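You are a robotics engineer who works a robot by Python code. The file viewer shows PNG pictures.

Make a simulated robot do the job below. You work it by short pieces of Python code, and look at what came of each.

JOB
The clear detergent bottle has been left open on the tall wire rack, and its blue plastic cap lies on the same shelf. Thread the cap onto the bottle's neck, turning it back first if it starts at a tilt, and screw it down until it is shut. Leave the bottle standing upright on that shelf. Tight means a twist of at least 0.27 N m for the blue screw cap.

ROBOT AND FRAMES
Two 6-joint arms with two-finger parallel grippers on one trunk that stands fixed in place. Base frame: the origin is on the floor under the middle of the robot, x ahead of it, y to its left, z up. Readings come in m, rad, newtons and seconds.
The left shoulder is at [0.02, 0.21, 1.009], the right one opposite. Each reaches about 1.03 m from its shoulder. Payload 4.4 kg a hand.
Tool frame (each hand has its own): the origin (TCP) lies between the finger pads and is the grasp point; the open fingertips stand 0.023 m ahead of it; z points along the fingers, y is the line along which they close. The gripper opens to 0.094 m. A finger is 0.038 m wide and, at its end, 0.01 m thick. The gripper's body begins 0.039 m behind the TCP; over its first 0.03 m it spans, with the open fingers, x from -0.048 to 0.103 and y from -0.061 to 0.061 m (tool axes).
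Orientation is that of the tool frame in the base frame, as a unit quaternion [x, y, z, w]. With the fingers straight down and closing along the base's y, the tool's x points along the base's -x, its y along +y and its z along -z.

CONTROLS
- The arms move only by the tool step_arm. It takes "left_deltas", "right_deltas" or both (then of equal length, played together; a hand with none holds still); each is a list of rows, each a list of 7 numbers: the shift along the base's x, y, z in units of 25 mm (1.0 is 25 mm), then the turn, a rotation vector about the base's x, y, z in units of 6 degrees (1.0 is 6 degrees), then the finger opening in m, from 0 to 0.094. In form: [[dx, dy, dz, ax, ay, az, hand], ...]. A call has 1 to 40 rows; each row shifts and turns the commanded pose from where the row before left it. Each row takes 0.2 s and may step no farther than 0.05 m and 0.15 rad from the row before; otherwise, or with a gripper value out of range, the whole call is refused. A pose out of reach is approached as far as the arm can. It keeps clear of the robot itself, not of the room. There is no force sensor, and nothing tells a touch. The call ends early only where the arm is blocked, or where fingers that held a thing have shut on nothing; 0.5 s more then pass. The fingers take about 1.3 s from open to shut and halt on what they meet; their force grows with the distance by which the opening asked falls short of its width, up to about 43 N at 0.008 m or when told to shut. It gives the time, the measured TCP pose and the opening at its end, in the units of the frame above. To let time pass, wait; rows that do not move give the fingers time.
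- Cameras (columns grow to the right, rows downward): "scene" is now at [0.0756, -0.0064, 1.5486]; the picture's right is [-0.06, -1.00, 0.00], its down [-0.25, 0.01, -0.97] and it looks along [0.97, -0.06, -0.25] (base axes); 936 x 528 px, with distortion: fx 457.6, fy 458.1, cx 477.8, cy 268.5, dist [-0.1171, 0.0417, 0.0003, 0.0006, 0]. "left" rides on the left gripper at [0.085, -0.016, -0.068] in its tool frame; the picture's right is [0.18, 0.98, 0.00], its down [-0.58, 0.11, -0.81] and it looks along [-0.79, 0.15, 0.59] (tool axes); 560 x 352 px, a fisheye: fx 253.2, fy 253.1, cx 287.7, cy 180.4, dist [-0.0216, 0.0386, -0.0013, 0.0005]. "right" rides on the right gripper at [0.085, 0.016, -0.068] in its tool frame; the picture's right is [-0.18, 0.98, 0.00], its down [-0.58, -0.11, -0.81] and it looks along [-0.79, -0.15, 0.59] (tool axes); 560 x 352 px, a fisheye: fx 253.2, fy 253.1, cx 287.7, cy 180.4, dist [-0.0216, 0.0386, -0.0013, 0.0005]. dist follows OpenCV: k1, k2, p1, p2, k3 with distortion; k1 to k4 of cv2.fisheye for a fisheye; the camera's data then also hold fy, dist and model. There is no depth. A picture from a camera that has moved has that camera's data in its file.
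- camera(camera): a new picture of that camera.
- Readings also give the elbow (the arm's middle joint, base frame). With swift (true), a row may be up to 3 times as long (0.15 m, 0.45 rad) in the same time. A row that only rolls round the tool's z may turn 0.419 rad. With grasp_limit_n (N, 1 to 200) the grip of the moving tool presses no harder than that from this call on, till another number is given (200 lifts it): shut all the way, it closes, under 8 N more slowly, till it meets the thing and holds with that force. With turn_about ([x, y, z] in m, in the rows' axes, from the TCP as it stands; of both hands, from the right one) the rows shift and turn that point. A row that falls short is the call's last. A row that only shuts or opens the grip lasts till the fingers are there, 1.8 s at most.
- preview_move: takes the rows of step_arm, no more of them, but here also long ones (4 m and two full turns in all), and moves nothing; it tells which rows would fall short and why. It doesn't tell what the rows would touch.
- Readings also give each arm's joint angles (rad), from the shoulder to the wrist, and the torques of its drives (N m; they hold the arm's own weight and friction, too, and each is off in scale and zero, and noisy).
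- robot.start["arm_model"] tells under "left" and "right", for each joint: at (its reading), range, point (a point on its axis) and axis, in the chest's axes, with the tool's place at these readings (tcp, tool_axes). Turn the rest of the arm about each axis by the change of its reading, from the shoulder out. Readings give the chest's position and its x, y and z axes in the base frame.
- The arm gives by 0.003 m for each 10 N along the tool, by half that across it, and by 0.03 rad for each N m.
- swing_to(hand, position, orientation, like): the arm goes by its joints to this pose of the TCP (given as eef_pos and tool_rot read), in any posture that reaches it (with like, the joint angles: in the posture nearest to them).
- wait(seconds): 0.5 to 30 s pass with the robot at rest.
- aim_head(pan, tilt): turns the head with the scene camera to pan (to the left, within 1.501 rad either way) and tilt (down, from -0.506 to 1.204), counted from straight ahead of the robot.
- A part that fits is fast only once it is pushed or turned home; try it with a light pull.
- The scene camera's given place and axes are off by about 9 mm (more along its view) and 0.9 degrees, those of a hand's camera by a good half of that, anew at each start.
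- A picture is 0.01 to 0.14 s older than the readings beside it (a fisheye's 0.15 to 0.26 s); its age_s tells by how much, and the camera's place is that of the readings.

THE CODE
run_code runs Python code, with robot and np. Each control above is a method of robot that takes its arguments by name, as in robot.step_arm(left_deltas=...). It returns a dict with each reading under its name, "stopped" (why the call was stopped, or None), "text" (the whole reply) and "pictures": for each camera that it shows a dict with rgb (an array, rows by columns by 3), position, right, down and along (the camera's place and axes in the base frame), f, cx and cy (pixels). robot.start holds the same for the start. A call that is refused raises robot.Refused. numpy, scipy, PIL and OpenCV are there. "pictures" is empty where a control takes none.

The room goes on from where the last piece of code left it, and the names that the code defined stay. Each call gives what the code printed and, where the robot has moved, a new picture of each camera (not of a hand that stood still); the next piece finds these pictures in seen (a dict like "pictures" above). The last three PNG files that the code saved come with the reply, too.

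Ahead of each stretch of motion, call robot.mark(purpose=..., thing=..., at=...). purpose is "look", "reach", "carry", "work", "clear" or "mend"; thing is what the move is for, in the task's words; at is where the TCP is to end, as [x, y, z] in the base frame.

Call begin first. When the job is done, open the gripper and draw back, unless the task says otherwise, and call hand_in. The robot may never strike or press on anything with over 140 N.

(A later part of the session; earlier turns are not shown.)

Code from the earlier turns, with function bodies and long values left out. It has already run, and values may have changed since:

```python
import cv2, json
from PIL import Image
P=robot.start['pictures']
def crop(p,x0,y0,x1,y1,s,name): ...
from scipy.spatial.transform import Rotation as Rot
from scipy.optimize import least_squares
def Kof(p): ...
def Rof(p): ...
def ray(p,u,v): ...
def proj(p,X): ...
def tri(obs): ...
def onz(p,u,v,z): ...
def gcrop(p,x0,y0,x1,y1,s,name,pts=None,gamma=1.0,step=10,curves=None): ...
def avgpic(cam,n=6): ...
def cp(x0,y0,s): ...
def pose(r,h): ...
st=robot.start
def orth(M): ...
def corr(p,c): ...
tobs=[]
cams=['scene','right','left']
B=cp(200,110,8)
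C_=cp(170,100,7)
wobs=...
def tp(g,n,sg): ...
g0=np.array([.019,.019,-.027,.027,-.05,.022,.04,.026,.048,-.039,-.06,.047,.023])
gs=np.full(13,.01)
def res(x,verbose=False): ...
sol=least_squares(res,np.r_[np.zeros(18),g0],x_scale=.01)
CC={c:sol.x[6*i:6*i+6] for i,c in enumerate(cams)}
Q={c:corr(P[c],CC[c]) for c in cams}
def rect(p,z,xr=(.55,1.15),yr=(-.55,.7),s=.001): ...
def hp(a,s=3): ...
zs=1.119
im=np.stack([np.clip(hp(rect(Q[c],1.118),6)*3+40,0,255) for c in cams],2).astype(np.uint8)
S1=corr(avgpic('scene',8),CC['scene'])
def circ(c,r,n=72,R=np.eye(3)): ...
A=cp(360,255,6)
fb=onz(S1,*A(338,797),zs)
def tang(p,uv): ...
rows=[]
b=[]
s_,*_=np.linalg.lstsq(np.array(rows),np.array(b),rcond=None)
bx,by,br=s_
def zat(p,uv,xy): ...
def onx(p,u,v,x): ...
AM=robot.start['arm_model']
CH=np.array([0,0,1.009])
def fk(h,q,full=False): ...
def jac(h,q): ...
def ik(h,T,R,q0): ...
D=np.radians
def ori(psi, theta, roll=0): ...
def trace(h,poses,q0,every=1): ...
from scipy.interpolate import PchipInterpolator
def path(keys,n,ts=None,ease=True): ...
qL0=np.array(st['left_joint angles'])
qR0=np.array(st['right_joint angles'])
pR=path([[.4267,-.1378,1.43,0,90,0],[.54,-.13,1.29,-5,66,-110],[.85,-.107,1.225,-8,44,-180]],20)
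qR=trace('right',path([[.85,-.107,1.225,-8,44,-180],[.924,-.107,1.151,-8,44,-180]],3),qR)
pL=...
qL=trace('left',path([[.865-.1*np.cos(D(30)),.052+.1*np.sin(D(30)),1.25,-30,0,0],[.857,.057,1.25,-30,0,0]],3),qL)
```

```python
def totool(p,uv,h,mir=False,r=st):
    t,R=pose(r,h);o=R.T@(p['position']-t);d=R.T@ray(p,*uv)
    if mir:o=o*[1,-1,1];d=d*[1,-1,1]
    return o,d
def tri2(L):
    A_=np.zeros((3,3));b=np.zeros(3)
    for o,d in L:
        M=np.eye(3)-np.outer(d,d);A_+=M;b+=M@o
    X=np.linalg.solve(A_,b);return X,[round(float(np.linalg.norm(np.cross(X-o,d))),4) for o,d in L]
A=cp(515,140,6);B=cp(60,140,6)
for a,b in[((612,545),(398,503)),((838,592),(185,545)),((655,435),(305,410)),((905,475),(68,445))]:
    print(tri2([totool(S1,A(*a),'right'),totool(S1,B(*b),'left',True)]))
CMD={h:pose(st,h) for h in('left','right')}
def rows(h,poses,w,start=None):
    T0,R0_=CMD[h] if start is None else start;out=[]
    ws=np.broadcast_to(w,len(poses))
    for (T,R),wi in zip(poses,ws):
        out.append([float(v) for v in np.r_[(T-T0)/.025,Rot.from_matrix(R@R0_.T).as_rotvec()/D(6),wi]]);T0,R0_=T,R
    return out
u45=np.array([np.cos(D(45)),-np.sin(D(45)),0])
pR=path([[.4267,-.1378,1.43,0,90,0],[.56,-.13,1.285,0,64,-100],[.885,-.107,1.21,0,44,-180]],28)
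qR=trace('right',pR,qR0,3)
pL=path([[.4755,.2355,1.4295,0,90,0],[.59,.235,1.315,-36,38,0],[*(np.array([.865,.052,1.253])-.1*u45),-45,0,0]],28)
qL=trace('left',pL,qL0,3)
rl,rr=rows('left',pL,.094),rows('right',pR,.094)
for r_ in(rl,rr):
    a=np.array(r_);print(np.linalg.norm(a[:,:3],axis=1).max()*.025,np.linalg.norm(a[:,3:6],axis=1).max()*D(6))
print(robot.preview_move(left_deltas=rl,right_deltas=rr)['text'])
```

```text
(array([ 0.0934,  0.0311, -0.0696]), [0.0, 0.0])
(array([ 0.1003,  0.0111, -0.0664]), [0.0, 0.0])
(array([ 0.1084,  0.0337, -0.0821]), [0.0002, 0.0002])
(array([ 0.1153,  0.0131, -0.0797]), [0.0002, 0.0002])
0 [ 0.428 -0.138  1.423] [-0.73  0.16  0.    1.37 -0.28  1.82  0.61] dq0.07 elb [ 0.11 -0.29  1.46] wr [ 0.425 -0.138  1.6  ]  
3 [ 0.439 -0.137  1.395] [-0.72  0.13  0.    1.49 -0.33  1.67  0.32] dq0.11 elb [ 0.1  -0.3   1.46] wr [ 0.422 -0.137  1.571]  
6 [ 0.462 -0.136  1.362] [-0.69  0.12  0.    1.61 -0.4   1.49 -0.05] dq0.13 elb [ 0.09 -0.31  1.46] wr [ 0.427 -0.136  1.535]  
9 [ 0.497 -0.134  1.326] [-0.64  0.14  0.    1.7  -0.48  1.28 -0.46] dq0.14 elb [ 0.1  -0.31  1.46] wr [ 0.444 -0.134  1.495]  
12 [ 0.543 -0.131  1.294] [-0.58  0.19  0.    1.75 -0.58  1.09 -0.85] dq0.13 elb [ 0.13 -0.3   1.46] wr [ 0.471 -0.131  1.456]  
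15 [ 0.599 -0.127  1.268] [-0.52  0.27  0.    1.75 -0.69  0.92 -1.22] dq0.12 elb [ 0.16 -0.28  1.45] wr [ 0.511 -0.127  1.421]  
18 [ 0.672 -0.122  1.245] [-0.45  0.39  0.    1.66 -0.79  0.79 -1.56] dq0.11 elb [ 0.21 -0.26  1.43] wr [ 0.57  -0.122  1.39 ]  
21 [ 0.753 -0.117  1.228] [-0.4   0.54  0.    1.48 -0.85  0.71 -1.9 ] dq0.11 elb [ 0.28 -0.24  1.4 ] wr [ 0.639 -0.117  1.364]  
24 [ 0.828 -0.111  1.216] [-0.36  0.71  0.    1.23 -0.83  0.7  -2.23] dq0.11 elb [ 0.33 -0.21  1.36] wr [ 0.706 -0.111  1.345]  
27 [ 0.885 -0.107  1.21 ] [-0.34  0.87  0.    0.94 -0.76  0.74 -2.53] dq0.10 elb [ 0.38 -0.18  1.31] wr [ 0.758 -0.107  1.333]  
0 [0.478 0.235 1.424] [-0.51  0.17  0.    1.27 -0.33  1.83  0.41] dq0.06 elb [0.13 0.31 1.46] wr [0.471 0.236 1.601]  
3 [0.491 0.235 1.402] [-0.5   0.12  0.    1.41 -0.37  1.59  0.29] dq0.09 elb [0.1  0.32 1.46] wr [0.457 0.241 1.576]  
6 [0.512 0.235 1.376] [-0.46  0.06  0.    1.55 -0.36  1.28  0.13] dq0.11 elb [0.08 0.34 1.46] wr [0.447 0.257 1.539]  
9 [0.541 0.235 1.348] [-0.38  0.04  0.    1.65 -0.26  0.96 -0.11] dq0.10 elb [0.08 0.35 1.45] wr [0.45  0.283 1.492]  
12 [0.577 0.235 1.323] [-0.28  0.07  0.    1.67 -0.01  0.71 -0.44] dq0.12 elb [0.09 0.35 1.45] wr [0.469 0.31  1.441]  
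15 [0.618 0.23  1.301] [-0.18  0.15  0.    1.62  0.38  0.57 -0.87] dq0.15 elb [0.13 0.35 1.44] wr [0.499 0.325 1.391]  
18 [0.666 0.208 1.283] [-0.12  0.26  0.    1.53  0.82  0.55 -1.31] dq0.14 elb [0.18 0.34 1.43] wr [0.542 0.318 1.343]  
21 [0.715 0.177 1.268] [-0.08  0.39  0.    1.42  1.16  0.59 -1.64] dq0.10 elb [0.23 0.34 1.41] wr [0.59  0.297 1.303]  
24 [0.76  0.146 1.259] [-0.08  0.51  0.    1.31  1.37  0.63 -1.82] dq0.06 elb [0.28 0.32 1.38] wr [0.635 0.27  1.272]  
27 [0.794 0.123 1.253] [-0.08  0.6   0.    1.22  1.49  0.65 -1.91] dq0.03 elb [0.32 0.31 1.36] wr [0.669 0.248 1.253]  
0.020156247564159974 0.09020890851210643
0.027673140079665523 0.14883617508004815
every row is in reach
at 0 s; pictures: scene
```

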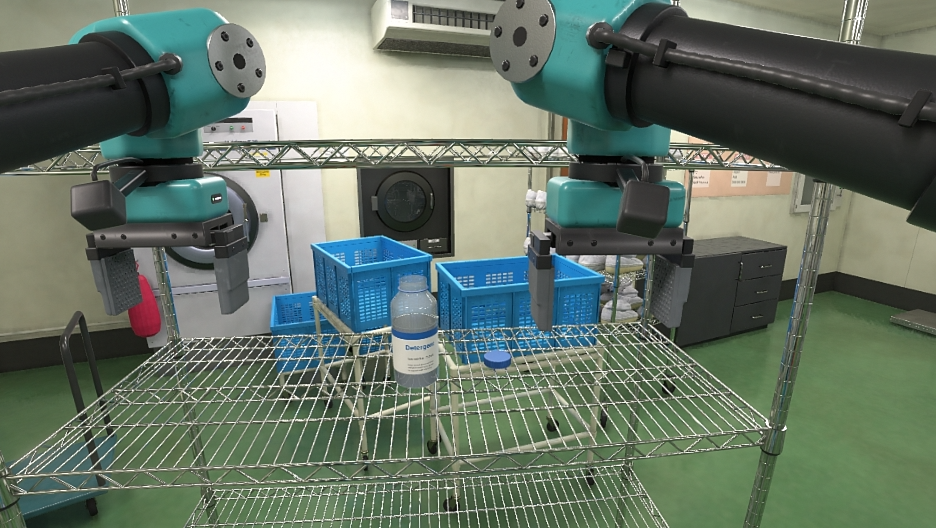

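```python
LOG=[]
W={'left':.094,'right':.094}
def go(left=None,right=None,wl=None,wr=None,quiet=False,**kw):
    global last
    a={}
    if left is not None:a['left_deltas']=rows('left',left,W['left'] if wl is None else wl)
    if right is not None:a['right_deltas']=rows('right',right,W['right'] if wr is None else wr)
    r=robot.step_arm(**a,**kw)
    if left is not None:CMD['left']=left[-1];W['left']=a['left_deltas'][-1][6]
    if right is not None:CMD['right']=right[-1];W['right']=a['right_deltas'][-1][6]
    last=r;LOG.append({k:v for k,v in r.items() if k!='pictures'})
    if r['stopped']:print('STOPPED',r['stopped'],r['text'])
    if not quiet:show(r)
    return r
def show(r):
    print('t',r['time'])
    for h in('left','right'):
        T,R=pose(r,h);print(h,T,'err mm',((T-CMD[h][0])*1e3).round(1),'deg',np.degrees(Rot.from_matrix(R@CMD[h][1].T).as_rotvec()).round(2),'w',r[h+'_width'],'\n  q',r[h+'_joint angles'],'\n  tau',r[h+'_joint torques'])
pR=path([[.4267,-.1378,1.43,0,90,0],[.56,-.13,1.285,0,64,-100],[.89,-.107,1.205,0,44,-180]],29)
robot.mark(purpose='reach',thing='blue plastic cap',at=[.924,-.107,1.152])
r=go(right=pR,wr=np.linspace(.094,.082,29));print(r['text']);print(r['pictures'].keys())
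```

```text
t 6.2
left [0.4754 0.2354 1.4295] err mm [-0.1 -0.1  0. ] deg [0. 0. 0.] w 0.0942 
  q [-0.517, 0.192, 0.0, 1.225, -0.319, 1.887, 0.442] 
  tau [-6.13, -12.77, -0.06, -8.94, -1.14, 0.17, -0.15]
right [ 0.8898 -0.1088  1.2045] err mm [-0.2 -1.8 -0.5] deg [ 0.09  0.1  -0.21] w 0.0821 
  q [-0.337, 0.883, 0.0, 0.923, -0.754, 0.744, -2.538] 
  tau [-12.92, -32.1, -0.8, -10.41, -1.58, -0.63, 0.06]
time: 6.2
left_eef_pos: [0.4754, 0.2354, 1.4295]
left_tool_rot: [0.0, 1.0, 0.0, 0.0]
left_width: 0.0942
left_joint angles: [-0.517, 0.192, 0.0, 1.225, -0.319, 1.887, 0.442]
left_joint torques: [-6.13, -12.77, -0.06, -8.94, -1.14, 0.17, -0.15]
left_elbow: [0.1333, 0.3056, 1.4554]
right_eef_pos: [0.8898, -0.1088, 1.2045]
right_tool_rot: [0.921, -0.002, 0.39, 0.0]
right_width: 0.0821
right_joint angles: [-0.337, 0.883, 0.0, 0.923, -0.754, 0.744, -2.538]
right_joint torques: [-12.92, -32.1, -0.8, -10.41, -1.58, -0.63, 0.06]
right_elbow: [0.3871, -0.1806, 1.2977]
right joints allow a turn about the tool's z of: [5.411, -0.349]
chest position: [-0.0014, 0.0001, 1.0082]
chest axes: [[1.0, 0.0, 0.0], [0.0, 1.0, 0.0], [0.0, 0.0, 1.0]]
head pan, tilt: [-0.061, 0.25]
dict_keys([])
at 6 s; pictures: scene, right
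```

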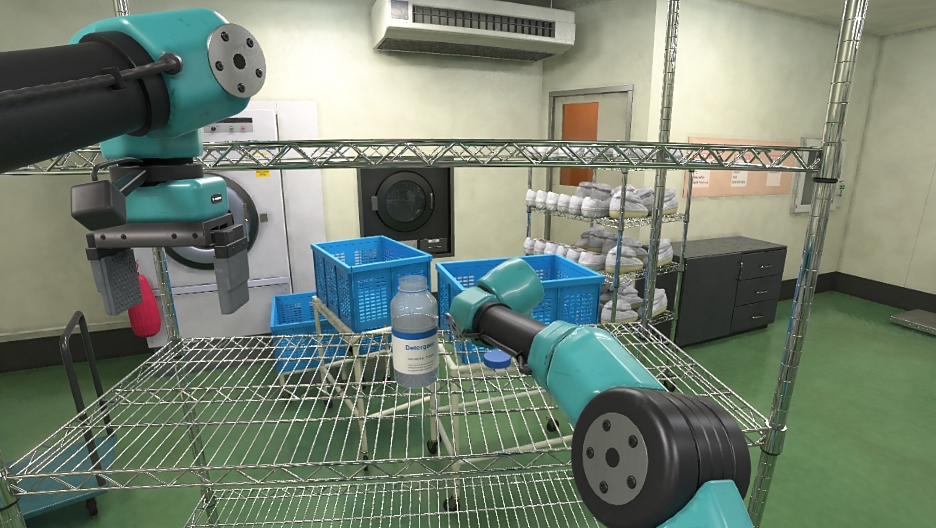

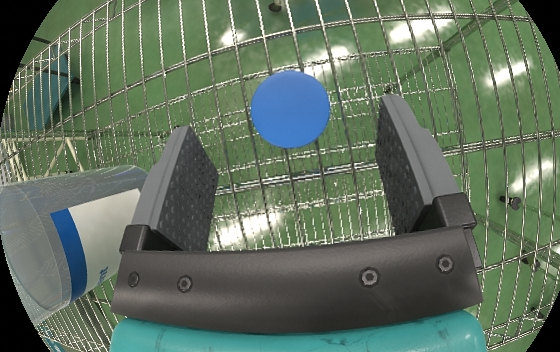

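```python
MOUNT={}
for h in('left','right'):
    t,R=pose(st,h);MOUNT[h]=(R.T@(Q[h]['position']-t),R.T@Rof(Q[h]));print(h,MOUNT[h])
def hcam(p,h,TR):
    q=dict(p);q['position']=TR[0]+TR[1]@MOUNT[h][0];q['right'],q['down'],q['along']=(TR[1]@MOUNT[h][1]).T;return q
def best(r,h,usecmd=True):
    L=[pose(r,h),fk(h,r[h+'_joint angles'])]+([CMD[h]] if usecmd else [])
    return np.mean([l[0] for l in L],0),orth(sum(l[1] for l in L))
print(fk('right',r['right_joint angles'])[0],fk('left',r['left_joint angles'])[0])
R1raw=avgpic('right',4);TR1=best(r,'right');R1=hcam(R1raw,'right',TR1);print(TR1[0],R1['position'],R1raw['position'])
from scipy.ndimage import map_coordinates
def blue(p):
    a=p['rgb'].astype(float);return a[...,2]-a[...,0]
def edgepts(img,c,r0,r1,angs):
    out=[]
    for a in angs:
        rr=np.arange(r0,r1,.1);u=c[0]+rr*np.cos(a);v=c[1]+rr*np.sin(a);f=map_coordinates(img,[v,u],order=1)
        g=np.convolve(np.gradient(f),np.ones(15)/15,'same');i=np.argmin(g);out.append((u[i],v[i]))
    return np.array(out)
E=edgepts(blue(R1),(290,109),30,50,np.linspace(0,2*np.pi,60,endpoint=False))
def fitcirc(p,E,z):
    X=np.array([onz(p,u,v,z) for u,v in E])[:,:2]
    s=least_squares(lambda x:np.linalg.norm(X-x[:2],axis=1)-x[2],[*X.mean(0),.03],loss='soft_l1',f_scale=.0003);return s.x,np.std(s.fun)
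for z in(1.13,1.134,1.138):print(z,fitcirc(R1,E,z),onz(S1,497,355.7,z))
for z in np.arange(1.11,1.13,.002):
    a=[hp(rect(p,z,xr=(.8,1.05),yr=(-.35,.1),s=.001),5) for p in (S1,R1)]
    pr=[]
    for p in(S1,Q['right'],R1):
        im=hp(rect(p,z,xr=(.975,1.02),yr=(-.3,.0),s=.0005),10)
        f=(im**2).mean(0) if p is R1 else im.mean(0);y=np.arange(0,-.3,-.0005)[:len(f)]
        per=np.arange(.022,.026,.00001);c=np.array([((f-f.mean())*np.hanning(len(f))*np.exp(2j*np.pi*(y+.107)/q)).sum() for q in per]);i=np.abs(c).argmax();pr.append((round(per[i],5),round(np.angle(c[i])/2/np.pi*per[i]-.107,4)))
    print(round(z,3),np.array(pr).ravel()*1000)
gcrop(R1,220,50,360,170,8,'a.png',pts=E)
gcrop(R1,0,140,170,340,6,'b.png',curves=[proj(R1,circ([.865,.052,z],.042)) for z in(1.12,1.149,1.229)])
Image.fromarray(np.vstack([rect(p,1.118,xr=(.78,1.05),yr=(-.3,.1),s=.0005) for p in(S1,R1)])).save('c.png')
```

```text
left (array([ 0.0807, -0.0171, -0.0618]), array([[ 0.1861, -0.5732, -0.798 ],
       [ 0.9825,  0.1061,  0.1529],
       [-0.003 , -0.8125,  0.583 ]]))
right (array([ 0.0801,  0.0139, -0.0607]), array([[-0.1807, -0.5822, -0.7927],
       [ 0.9835, -0.1126, -0.1415],
       [-0.0069, -0.8052,  0.5929]]))
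[ 0.8896 -0.1079  1.2063] [0.4756 0.2343 1.4301]
[ 0.8898 -0.1079  1.2053] [ 0.9017 -0.122   1.305 ] [ 0.8993 -0.1242  1.3139]
1.13 (array([ 0.93  , -0.1044,  0.0281]), np.float64(0.00011071147905079963)) [ 0.9338 -0.1083  1.13  ]
1.134 (array([ 0.9293, -0.1048,  0.0274]), np.float64(0.000108179002191789)) [ 0.9256 -0.1073  1.134 ]
1.138 (array([ 0.9287, -0.1052,  0.0268]), np.float64(0.00010564663893991406)) [ 0.9175 -0.1064  1.138 ]
1.11 [  24.07  -95.4    23.86 -118.7    24.73 -113.9 ]
1.112 [  23.91 -118.9    23.7  -118.6    24.48 -113.9 ]
1.114 [  23.77 -118.3    23.56 -118.5    24.21 -113.9 ]
1.116 [  23.65 -117.6    23.43 -118.4    23.94 -114.  ]
1.118 [  23.53 -116.9    23.31 -118.2    23.67 -114.  ]
1.12 [  23.41 -116.2    23.17 -118.1    23.42 -114.  ]
1.122 [  23.28 -115.6    23.05 -117.9    23.17 -114.1 ]
1.124 [  23.16 -114.8    22.91 -117.7    22.93 -114.1 ]
1.126 [  23.04 -114.     22.78 -117.5    22.68 -114.2 ]
1.128 [  22.91 -113.3    22.7  -117.1    22.43 -114.2 ]
at 6 s; pictures: a.png, b.png, c.png
```

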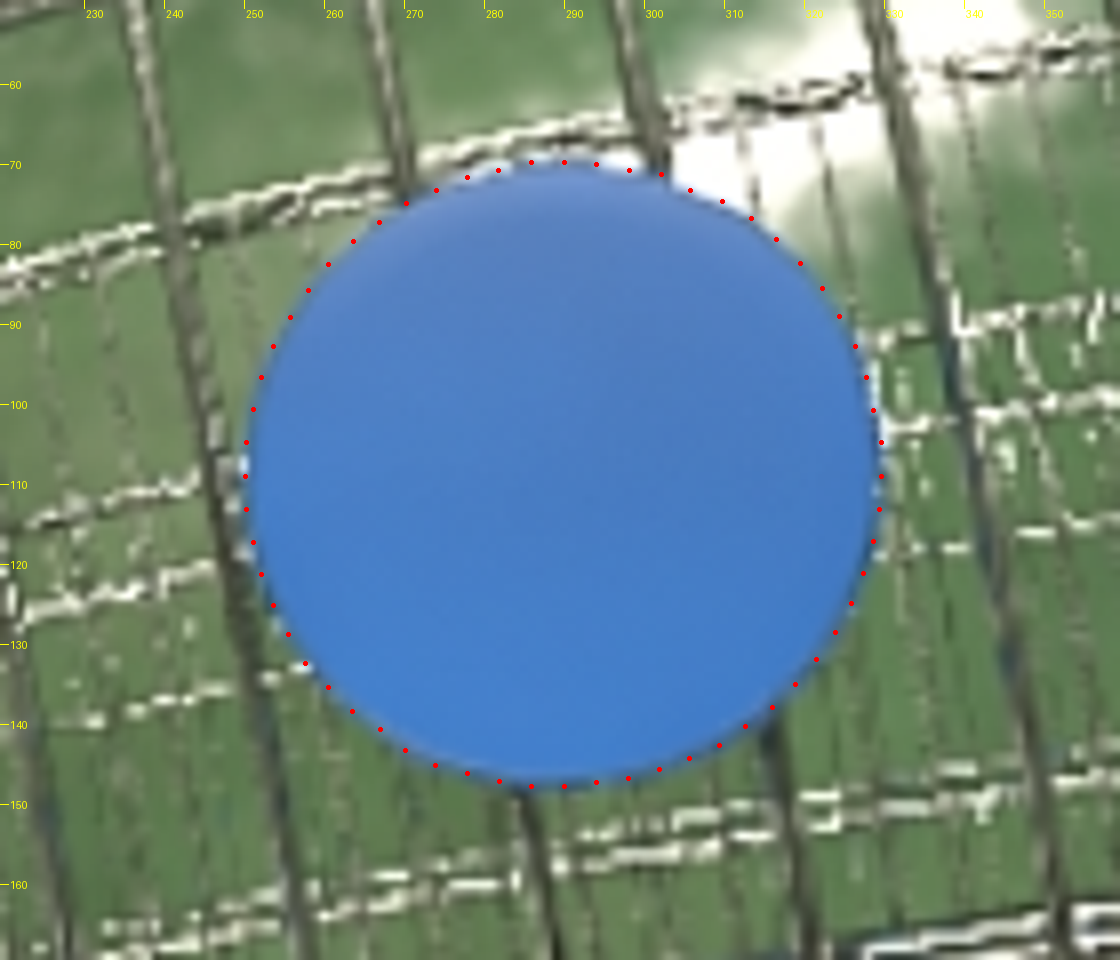

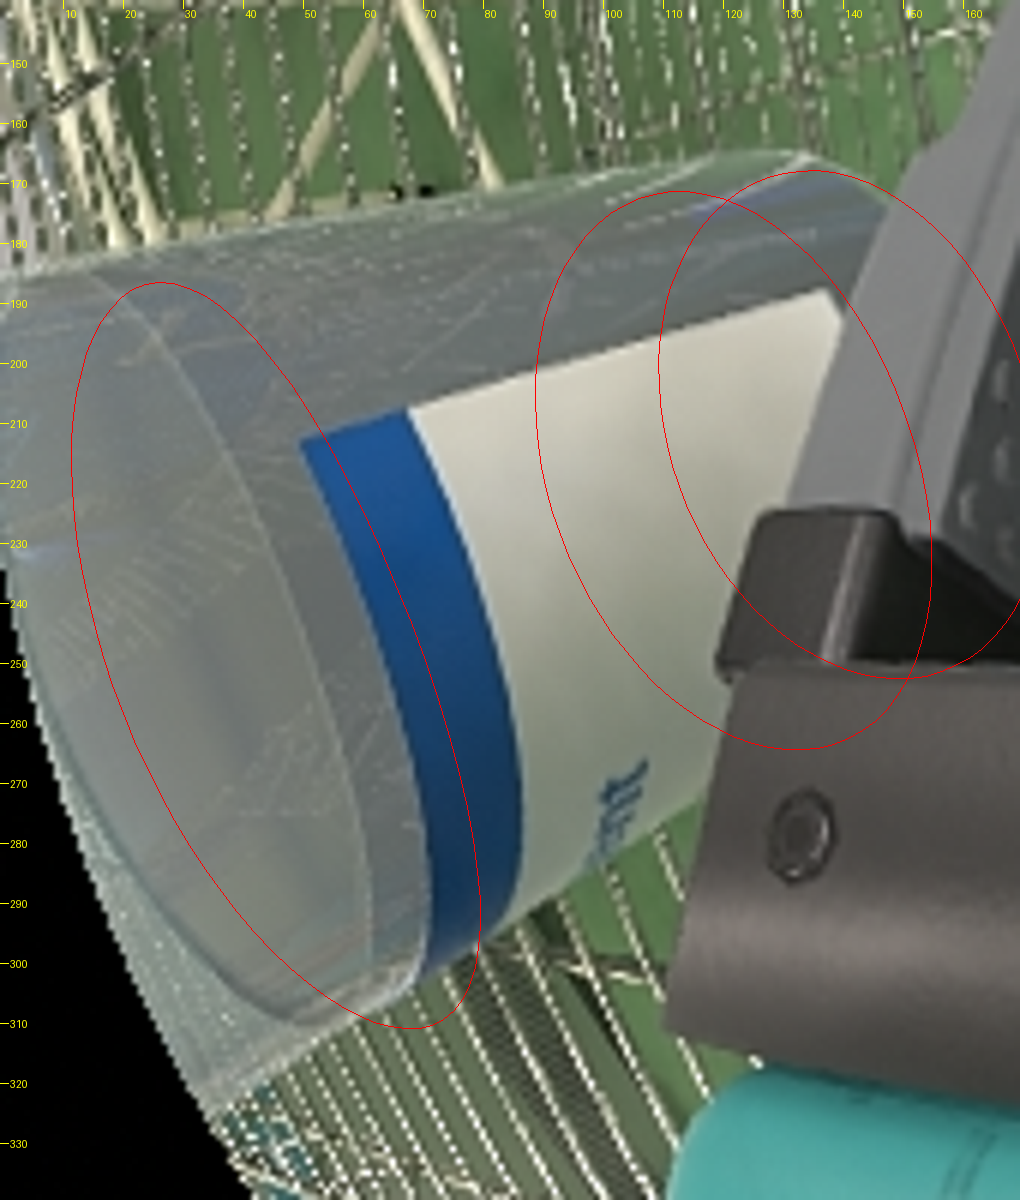

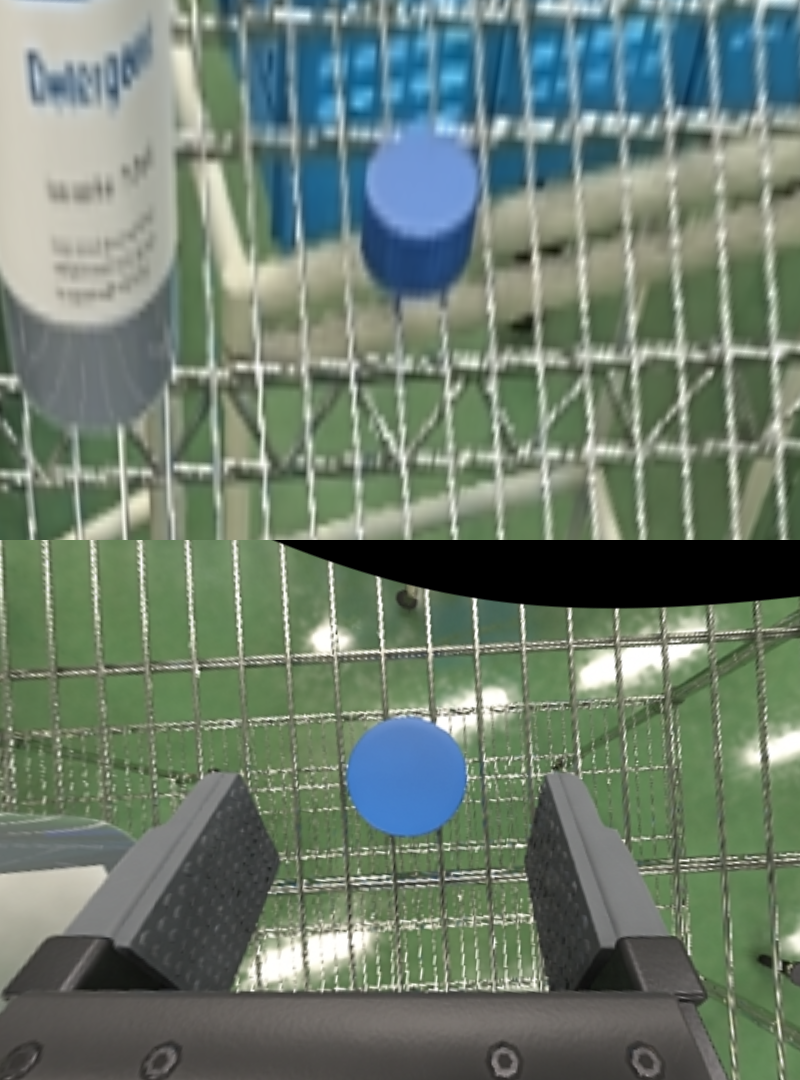

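```python
qn=np.array(last['right_joint angles']);T,R,p,a=fk('right',qn,True);print(p[5],a[5],a[4])
qg,e=ik('right',np.array([.926,-.105,1.153]),ori(0,44,-180),qn);T,R,p2,a2=fk('right',qg,True);print(qg,p2[5],a2[5],p2[3])
T,R,p0,a0=fk('right',qR0,True)
for s in(.05,.06,.07,.08,.09,.1):print(s,proj(S1,p0[5]+s*a0[5]))
S2=corr(seen['scene'],CC['scene'])
gcrop(S2,380,240,600,400,6,'a.png',pts=proj(S2,[p[5]+s*a[5] for s in np.arange(-.04,.101,.02)]))
```

```text
[ 0.7621 -0.1077  1.3291] [-0.3916  0.825  -0.4076] [ 0.9178  0.382  -0.1086]
[-0.305   1.016   0.      0.7788 -0.7257  0.7315 -2.5879] [ 0.7987 -0.105   1.276 ] [-0.3653  0.8506 -0.3784] [ 0.4198 -0.1639  1.2508]
0.05 [[581.6892  51.8424]]
0.06 [[572.6561  49.4757]]
0.07 [[563.1796  47.015 ]]
0.08 [[553.2291  44.4556]]
0.09 [[542.7715  41.7929]]
0.1 [[531.7707  39.0218]]
at 6 s; pictures: a.png
```

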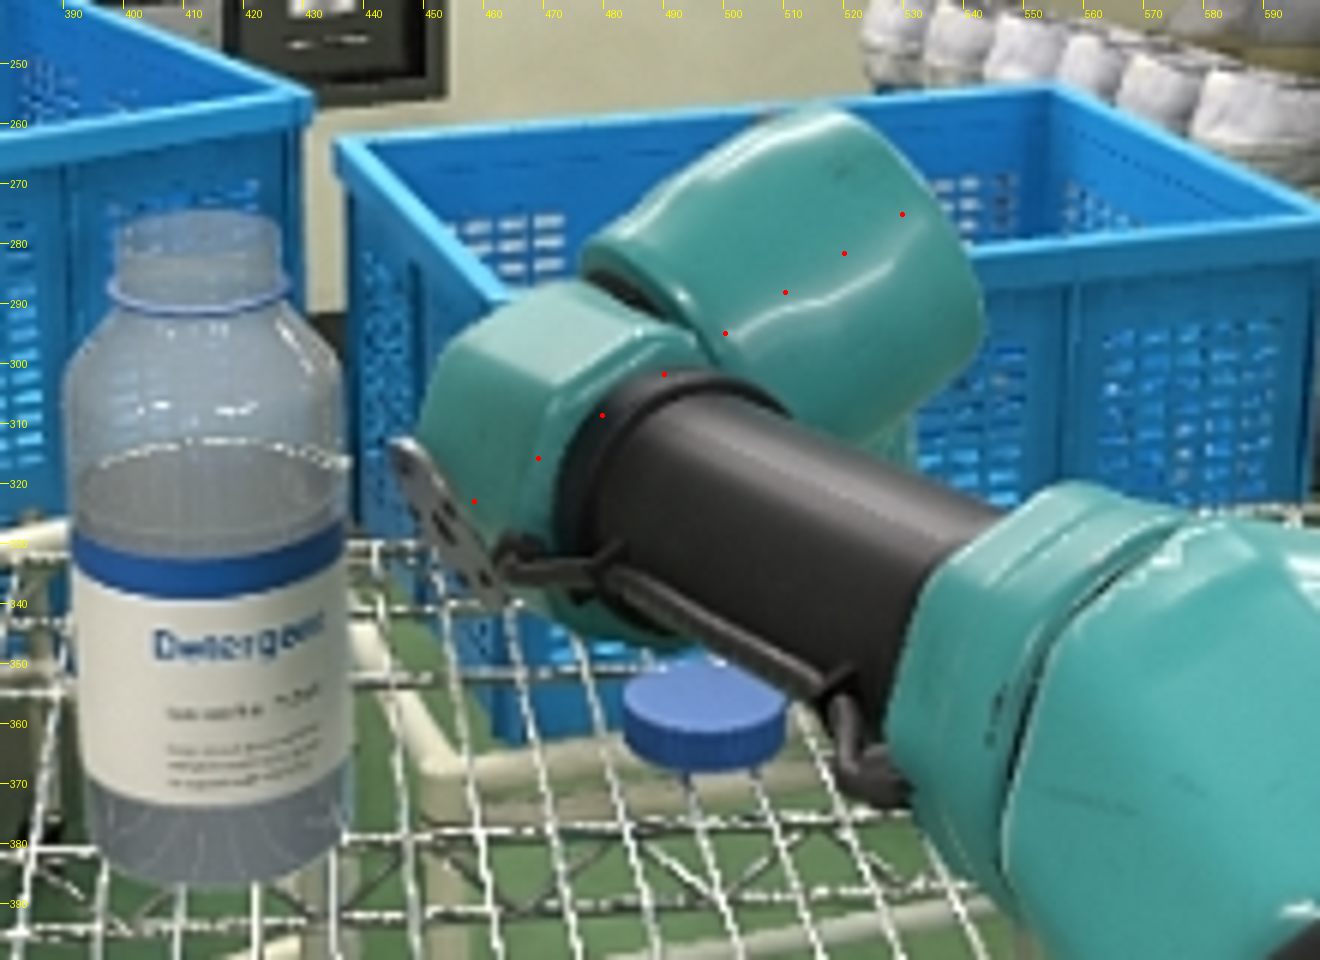

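```python
def lin(h,T,R=None,n=5,start=None,ease=True):
    T0,R0_=CMD[h] if start is None else start;R=R0_ if R is None else R;T=np.array(T,float)
    rv=Rot.from_matrix(R@R0_.T).as_rotvec();s=np.arange(1,n+1)/n
    if ease:s=.5*s+.5*(3*s**2-2*s**3)
    return [(T0+(T-T0)*k,Rot.from_rotvec(rv*k).as_matrix()@R0_) for k in s]
r=go(right=path([[.89,-.107,1.205,0,44,-180],[.917,-.1052,1.18,0,44,-180],[.926,-.1045,1.1555,0,44,-180]],7))
R2raw=avgpic('right',4);TR2=best(r,'right');R2=hcam(R2raw,'right',TR2);print(TR2[0],fk('right',r['right_joint angles'])[0])
gcrop(R2,150,70,450,270,5,'a.png',curves=[proj(R2,circ([.9295,-.1047,1.133],.0276))],gamma=.7)
```

```text
t 8.1
left [0.4755 0.2355 1.4294] err mm [ 0.   0.  -0.1] deg [0. 0. 0.] w 0.0942 
  q [-0.517, 0.192, 0.0, 1.225, -0.319, 1.887, 0.442] 
  tau [-6.36, -12.85, -0.01, -8.85, -1.22, 0.12, -0.11]
right [ 0.9265 -0.1042  1.1558] err mm [0.5 0.3 0.3] deg [-0.02 -0.16 -0.26] w 0.0821 
  q [-0.307, 1.021, 0.0, 0.761, -0.723, 0.744, -2.592] 
  tau [-14.01, -34.11, -0.94, -11.27, -1.45, -0.53, 0.01]
[ 0.9264 -0.1046  1.1558] [ 0.9266 -0.105   1.1561]
at 8 s; pictures: scene, right, a.png
```

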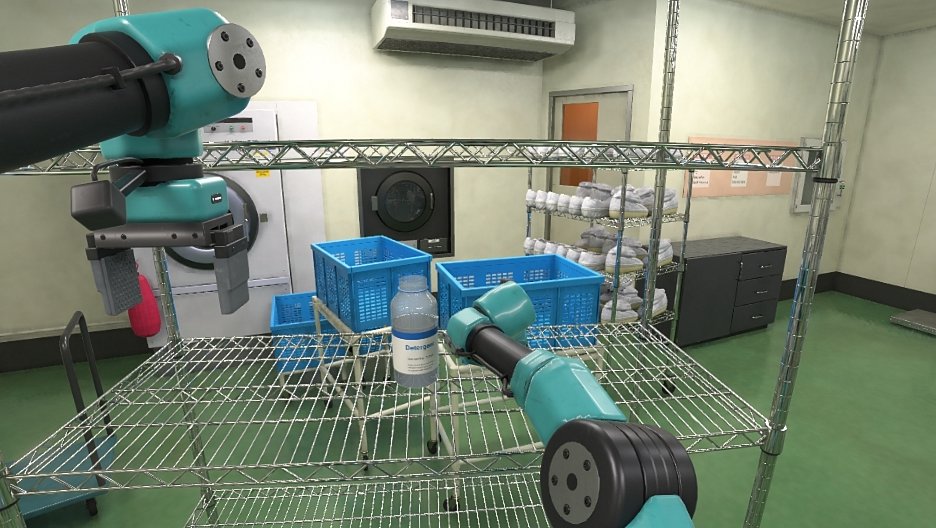

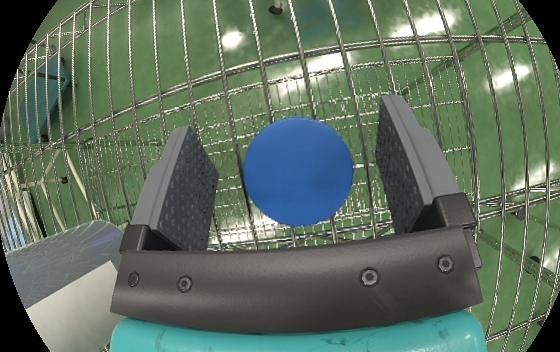

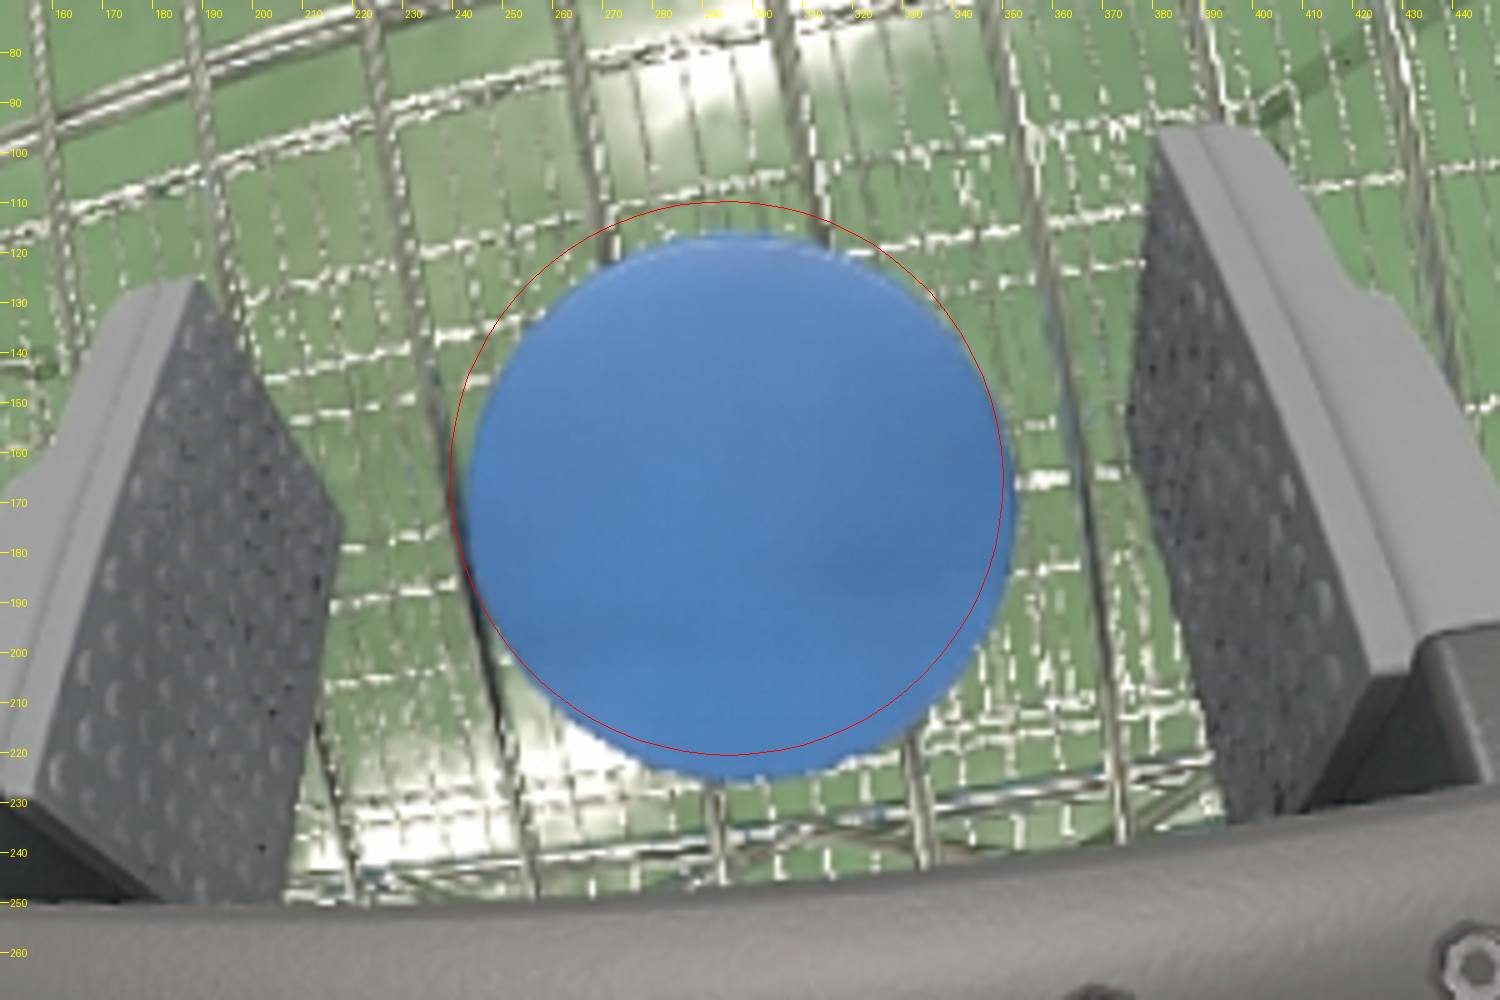

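```python
E2=edgepts(blue(R2),(298,171),45,65,np.linspace(0,2*np.pi,60,endpoint=False))
for z in(1.13,1.132,1.134,1.138):print(z,fitcirc(R1,E,z)[0],fitcirc(R2,E2,z)[0])
for z in np.arange(1.114,1.125,.002):
    pr=[]
    for p in(R1,R2):
        im=hp(rect(p,z,xr=(.99,1.01),yr=(-.3,.05),s=.0005),10)
        f=(im**2).mean(0);y=np.arange(.05,-.3,-.0005)[:len(f)]
        per=np.arange(.022,.026,.00001);c=np.array([((f-f.mean())*np.hanning(len(f))*np.exp(2j*np.pi*(y+.107)/q)).sum() for q in per]);i=np.abs(c).argmax();pr.append((round(per[i],5),round(np.angle(c[i])/2/np.pi*per[i]-.107,4)))
    print(round(z,3),np.array(pr).ravel()*1000)
def gray(a):return a.mean(2)
for nm,z,xr,yr,s in[('a.png',1.119,(.84,1.04),(-.3,.08),.00025),('b.png',0.,(.5,1.7),(-1.3,1.),.0015)]:
    a=gray(rect(R1,z,xr,yr,s));b=gray(rect(R2,z,xr,yr,s));Image.fromarray(np.stack([a,b,b],2).astype(np.uint8)).save(nm)
print(R1raw['age_s'],R2raw['age_s'],R2raw['position'],seen['right']['position'],R1raw['along'],R2raw['along'])
```

```text
1.13 [ 0.93   -0.1044  0.0281] [ 0.9261 -0.1055  0.0281]
1.132 [ 0.9297 -0.1046  0.0278] [ 0.9263 -0.1057  0.0277]
1.134 [ 0.9293 -0.1048  0.0274] [ 0.9265 -0.1059  0.0272]
1.138 [ 0.9287 -0.1052  0.0268] [ 0.9269 -0.1063  0.0263]
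1.114 [  24.12 -113.8    23.41 -115.3 ]
1.116 [  23.85 -113.9    23.21 -115.7 ]
1.118 [  23.6  -113.9    23.01 -115.7 ]
1.12 [  23.34 -114.     22.74 -115.6 ]
1.122 [  23.08 -114.     22.45 -115.8 ]
1.124 [  22.82 -114.1    22.16 -115.8 ]
0.188 0.199 [ 0.9364 -0.122   1.2648] [ 0.9364 -0.122   1.2648] [-0.1244  0.1488 -0.981 ] [-0.123   0.1495 -0.981 ]
at 8 s; pictures: a.png, b.png
```

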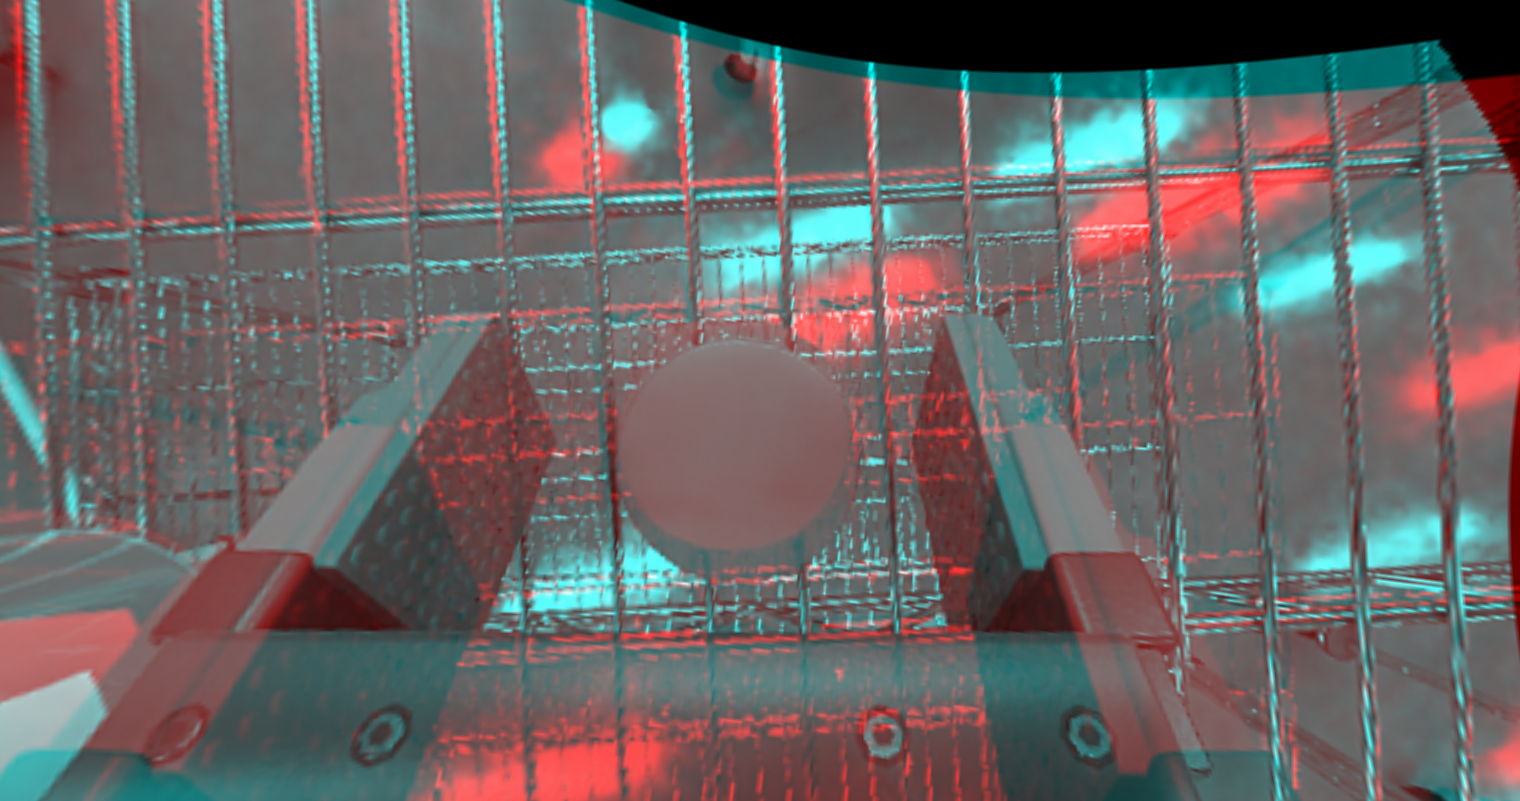

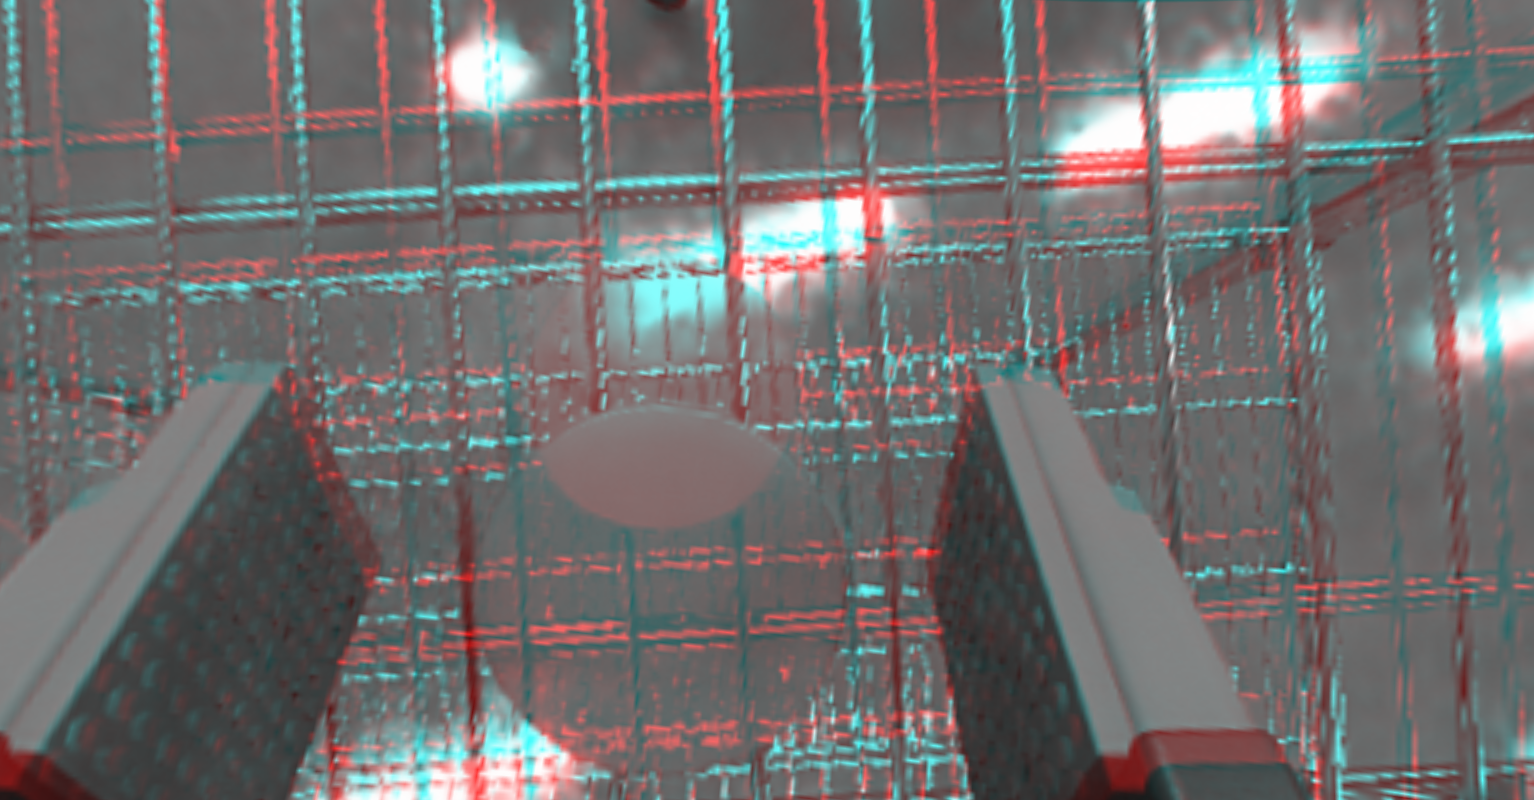

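```python
def nongreen(p):
    a=p['rgb'].astype(np.float32)+1;return -(a[...,1]-.5*(a[...,0]+a[...,2]))/a.mean(2)
yaw0=D(2.6)
def shelfpt(a,b,z,yaw=yaw0): # a along wires, b across
    a=np.asarray(a,float);b=np.asarray(b,float)
    return np.stack([.93+a*np.cos(yaw)-b*np.sin(yaw),-.105+a*np.sin(yaw)+b*np.cos(yaw),z+0*a+0*b],-1)
mask=np.ones((352,560),np.uint8)
cv2.fillPoly(mask,[np.array([[170,122],[195,120],[225,172],[212,245],[390,232],[370,152],[377,90],[405,88],[440,130],[480,200],[495,352],[100,352],[115,225]])],0)
def wirepts(p,z,sp,b0):
    img=nongreen(p);dark=cv2.erode((p['rgb'].max(2)>8).astype(np.uint8),np.ones((7,7)))*mask;out=[]
    for a0 in np.arange(-.14,.14,.02):
        for k in range(-13,13):
            bs=b0+k*sp+np.arange(-.007,.007,.0002);as_=a0+np.linspace(-.008,.008,17)
            X=shelfpt(as_[:,None]+0*bs,bs+0*as_[:,None],z);uv=proj(p,X.reshape(-1,3))
            if uv.min()<1 or uv[:,0].max()>558 or uv[:,1].max()>350 or dark[uv[:,1].astype(int),uv[:,0].astype(int)].min()==0:continue
            f=map_coordinates(img,[uv[:,1],uv[:,0]],order=1).reshape(X.shape[:2]).mean(0)
            ker=np.r_[-np.ones(8)/16,np.ones(15)/15,-np.ones(8)/16];g=np.convolve(f,ker,'valid');i=g.argmax()
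            if 0<i<len(g)-1 and g[i]>.04:out.append((k,*proj(p,shelfpt(a0,bs[i+15],z))[0]))
    return np.array(out)
WP=[wirepts(R1,1.116,.0238,-.012),wirepts(R2,1.116,.0236,-.0135)];print([len(w) for w in WP])
def rays(p,uv):
    n=cv2.fisheye.undistortPoints(np.array(uv,float).reshape(-1,1,2),Kof(p),np.array(p['dist'],float))[:,0]
    d=np.c_[n,np.ones(len(n))]@Rof(p).T;return d/np.linalg.norm(d,axis=1)[:,None]
def wres(x,free):
    out=[]
    for i,(p,w) in enumerate(zip((R1,R2),WP)):
        q=corr(p,np.r_[0,0,0,x[5*i:5*i+3]]);q['f']=p['f']*(1+x[10]);q['fy']=p['fy']*(1+x[10]);q['cx']=p['cx']+x[11]*250;q['cy']=p['cy']+x[12]*250;q['dist']=p['dist']+[x[13],0,0,0]
        d=rays(q,w[:,1:]);P0=shelfpt(0*w[:,0],x[5*i+3]+w[:,0]*.0237,x[5*i+4])-q['position']
        n=np.cross(P0,[np.cos(yaw0),np.sin(yaw0),0]);n/=np.linalg.norm(n,axis=1)[:,None];out+=list((n*d).sum(1)*253)
    return np.r_[out,x[10:]*(3 if free else 1e5)]
for free in(0,1):
    s=least_squares(wres,[0,0,0,-.012,1.116,0,0,0,-.0135,1.116,0,0,0,0],args=(free,),loss='cauchy',f_scale=.3,x_scale=.01);print(s.x[:5],s.x[5:10],s.x[10:],np.median(np.abs(s.fun)),s.cost)
gcrop(R2,0,0,560,352,3,'a.png',pts=WP[1][:,1:],step=50)
```

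```text
[146, 111]
[-0.0021 -0.0013  0.0081 -0.0131  1.1171] [ 0.0057 -0.0006  0.0024 -0.0139  1.1165] [-0.  0. -0. -0.] 0.11833900900408245 5.261008822398971
[-0.018   0.004   0.0087 -0.0125  1.1156] [-0.01    0.0047  0.0031 -0.0134  1.1155] [ 0.0073  0.0087  0.0223 -0.0047] 0.12512306155515807 5.216349088998942
at 8 s; pictures: a.png
```

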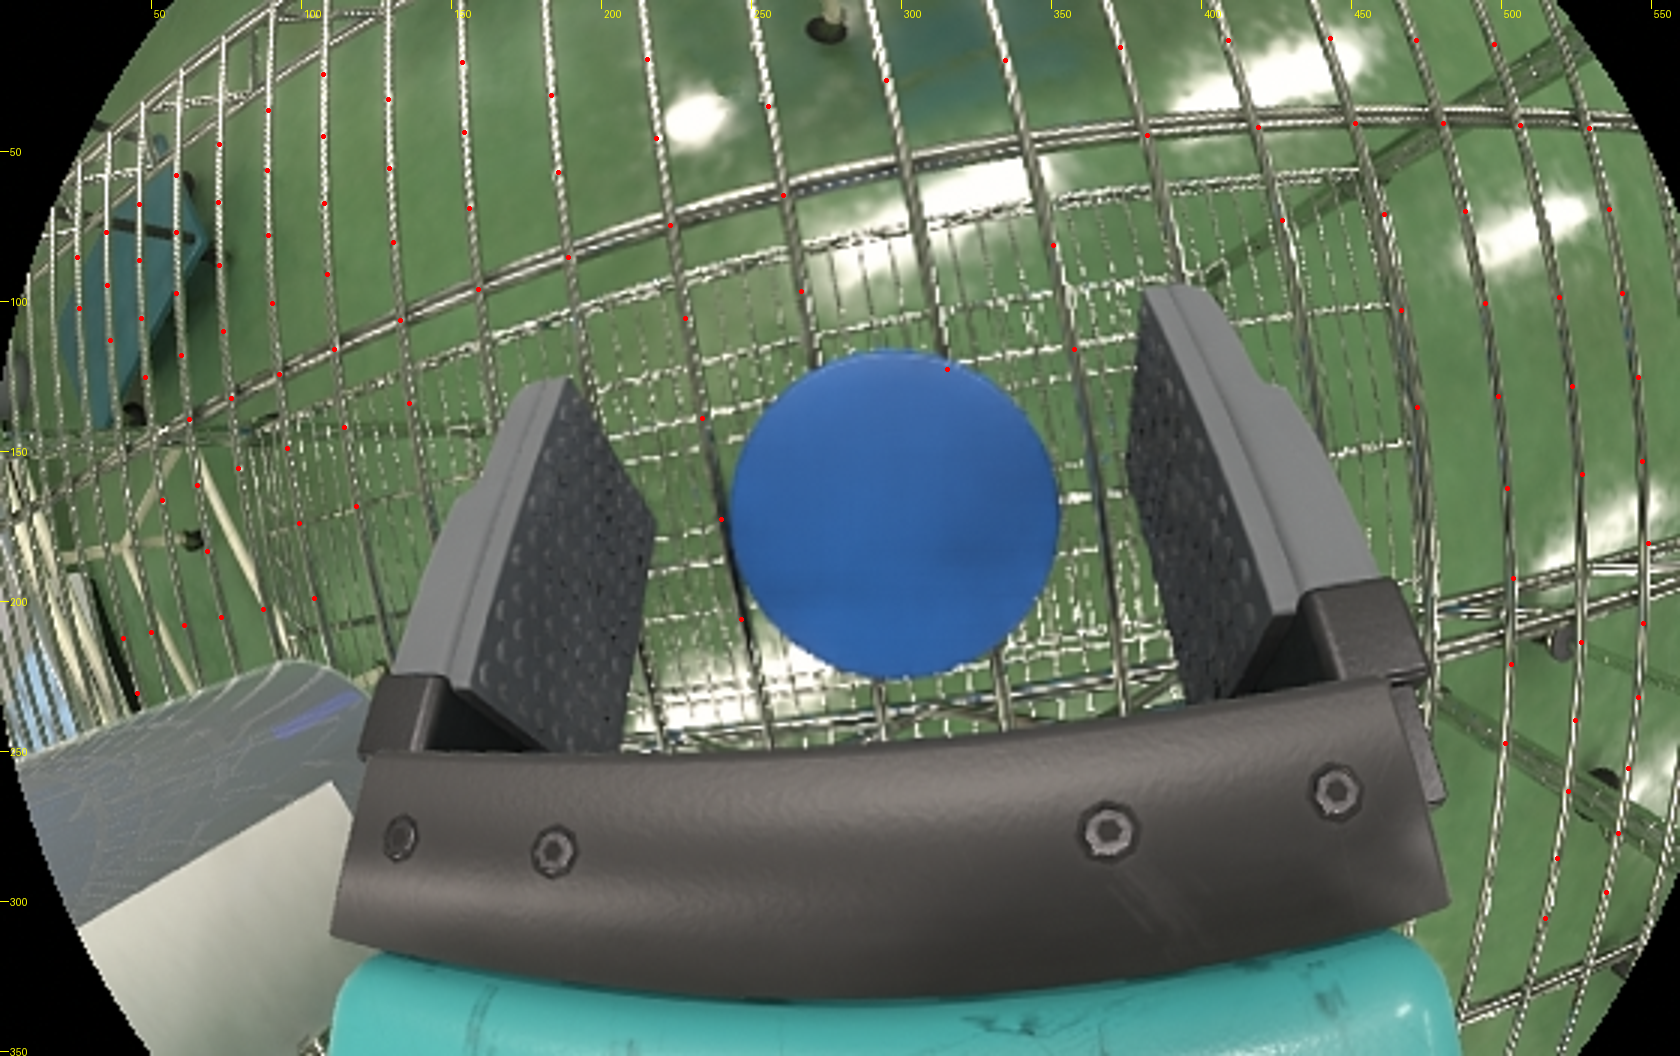

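```python
ps=lin('right',[.9228,-.1055,1.150],n=3)
r=go(right=ps+[ps[-1]]*2,wr=[.077,.072,.067,0,0],grasp_limit_n=16)
R3raw=avgpic('right',4);TR3=best(r,'right');R3=hcam(R3raw,'right',TR3);print(TR3[0])
E3=edgepts(blue(R3),(298,165),45,68,np.linspace(0,2*np.pi,60,endpoint=False))
for z in(1.13,1.132,1.134):print(z,fitcirc(R3,E3,z))
gcrop(R3,150,70,450,270,5,'a.png',pts=E3,gamma=.7)
```

```text
t 11.1
left [0.4755 0.2354 1.4295] err mm [ 0.  -0.1  0. ] deg [0. 0. 0.] w 0.0942 
  q [-0.517, 0.192, 0.0, 1.225, -0.319, 1.887, 0.442] 
  tau [-6.42, -13.41, 0.11, -8.57, -1.22, 0.11, -0.12]
right [ 0.9218 -0.1069  1.1491] err mm [-1.  -1.4 -0.9] deg [-0.   -0.05  0.  ] w 0.0537 
  q [-0.302, 0.998, 0.0, 0.826, -0.744, 0.707, -2.566] 
  tau [-14.17, -33.95, -0.94, -10.62, -1.51, -0.57, 0.03]
[ 0.9225 -0.1062  1.1496]
1.13 (array([ 0.9257, -0.1054,  0.0283]), np.float64(0.00013814895661159313))
1.132 (array([ 0.9258, -0.1056,  0.0278]), np.float64(0.00013583256717870164))
1.134 (array([ 0.9259, -0.1059,  0.0274]), np.float64(0.0001335162233768816))
at 11 s; pictures: scene, right, a.png
```

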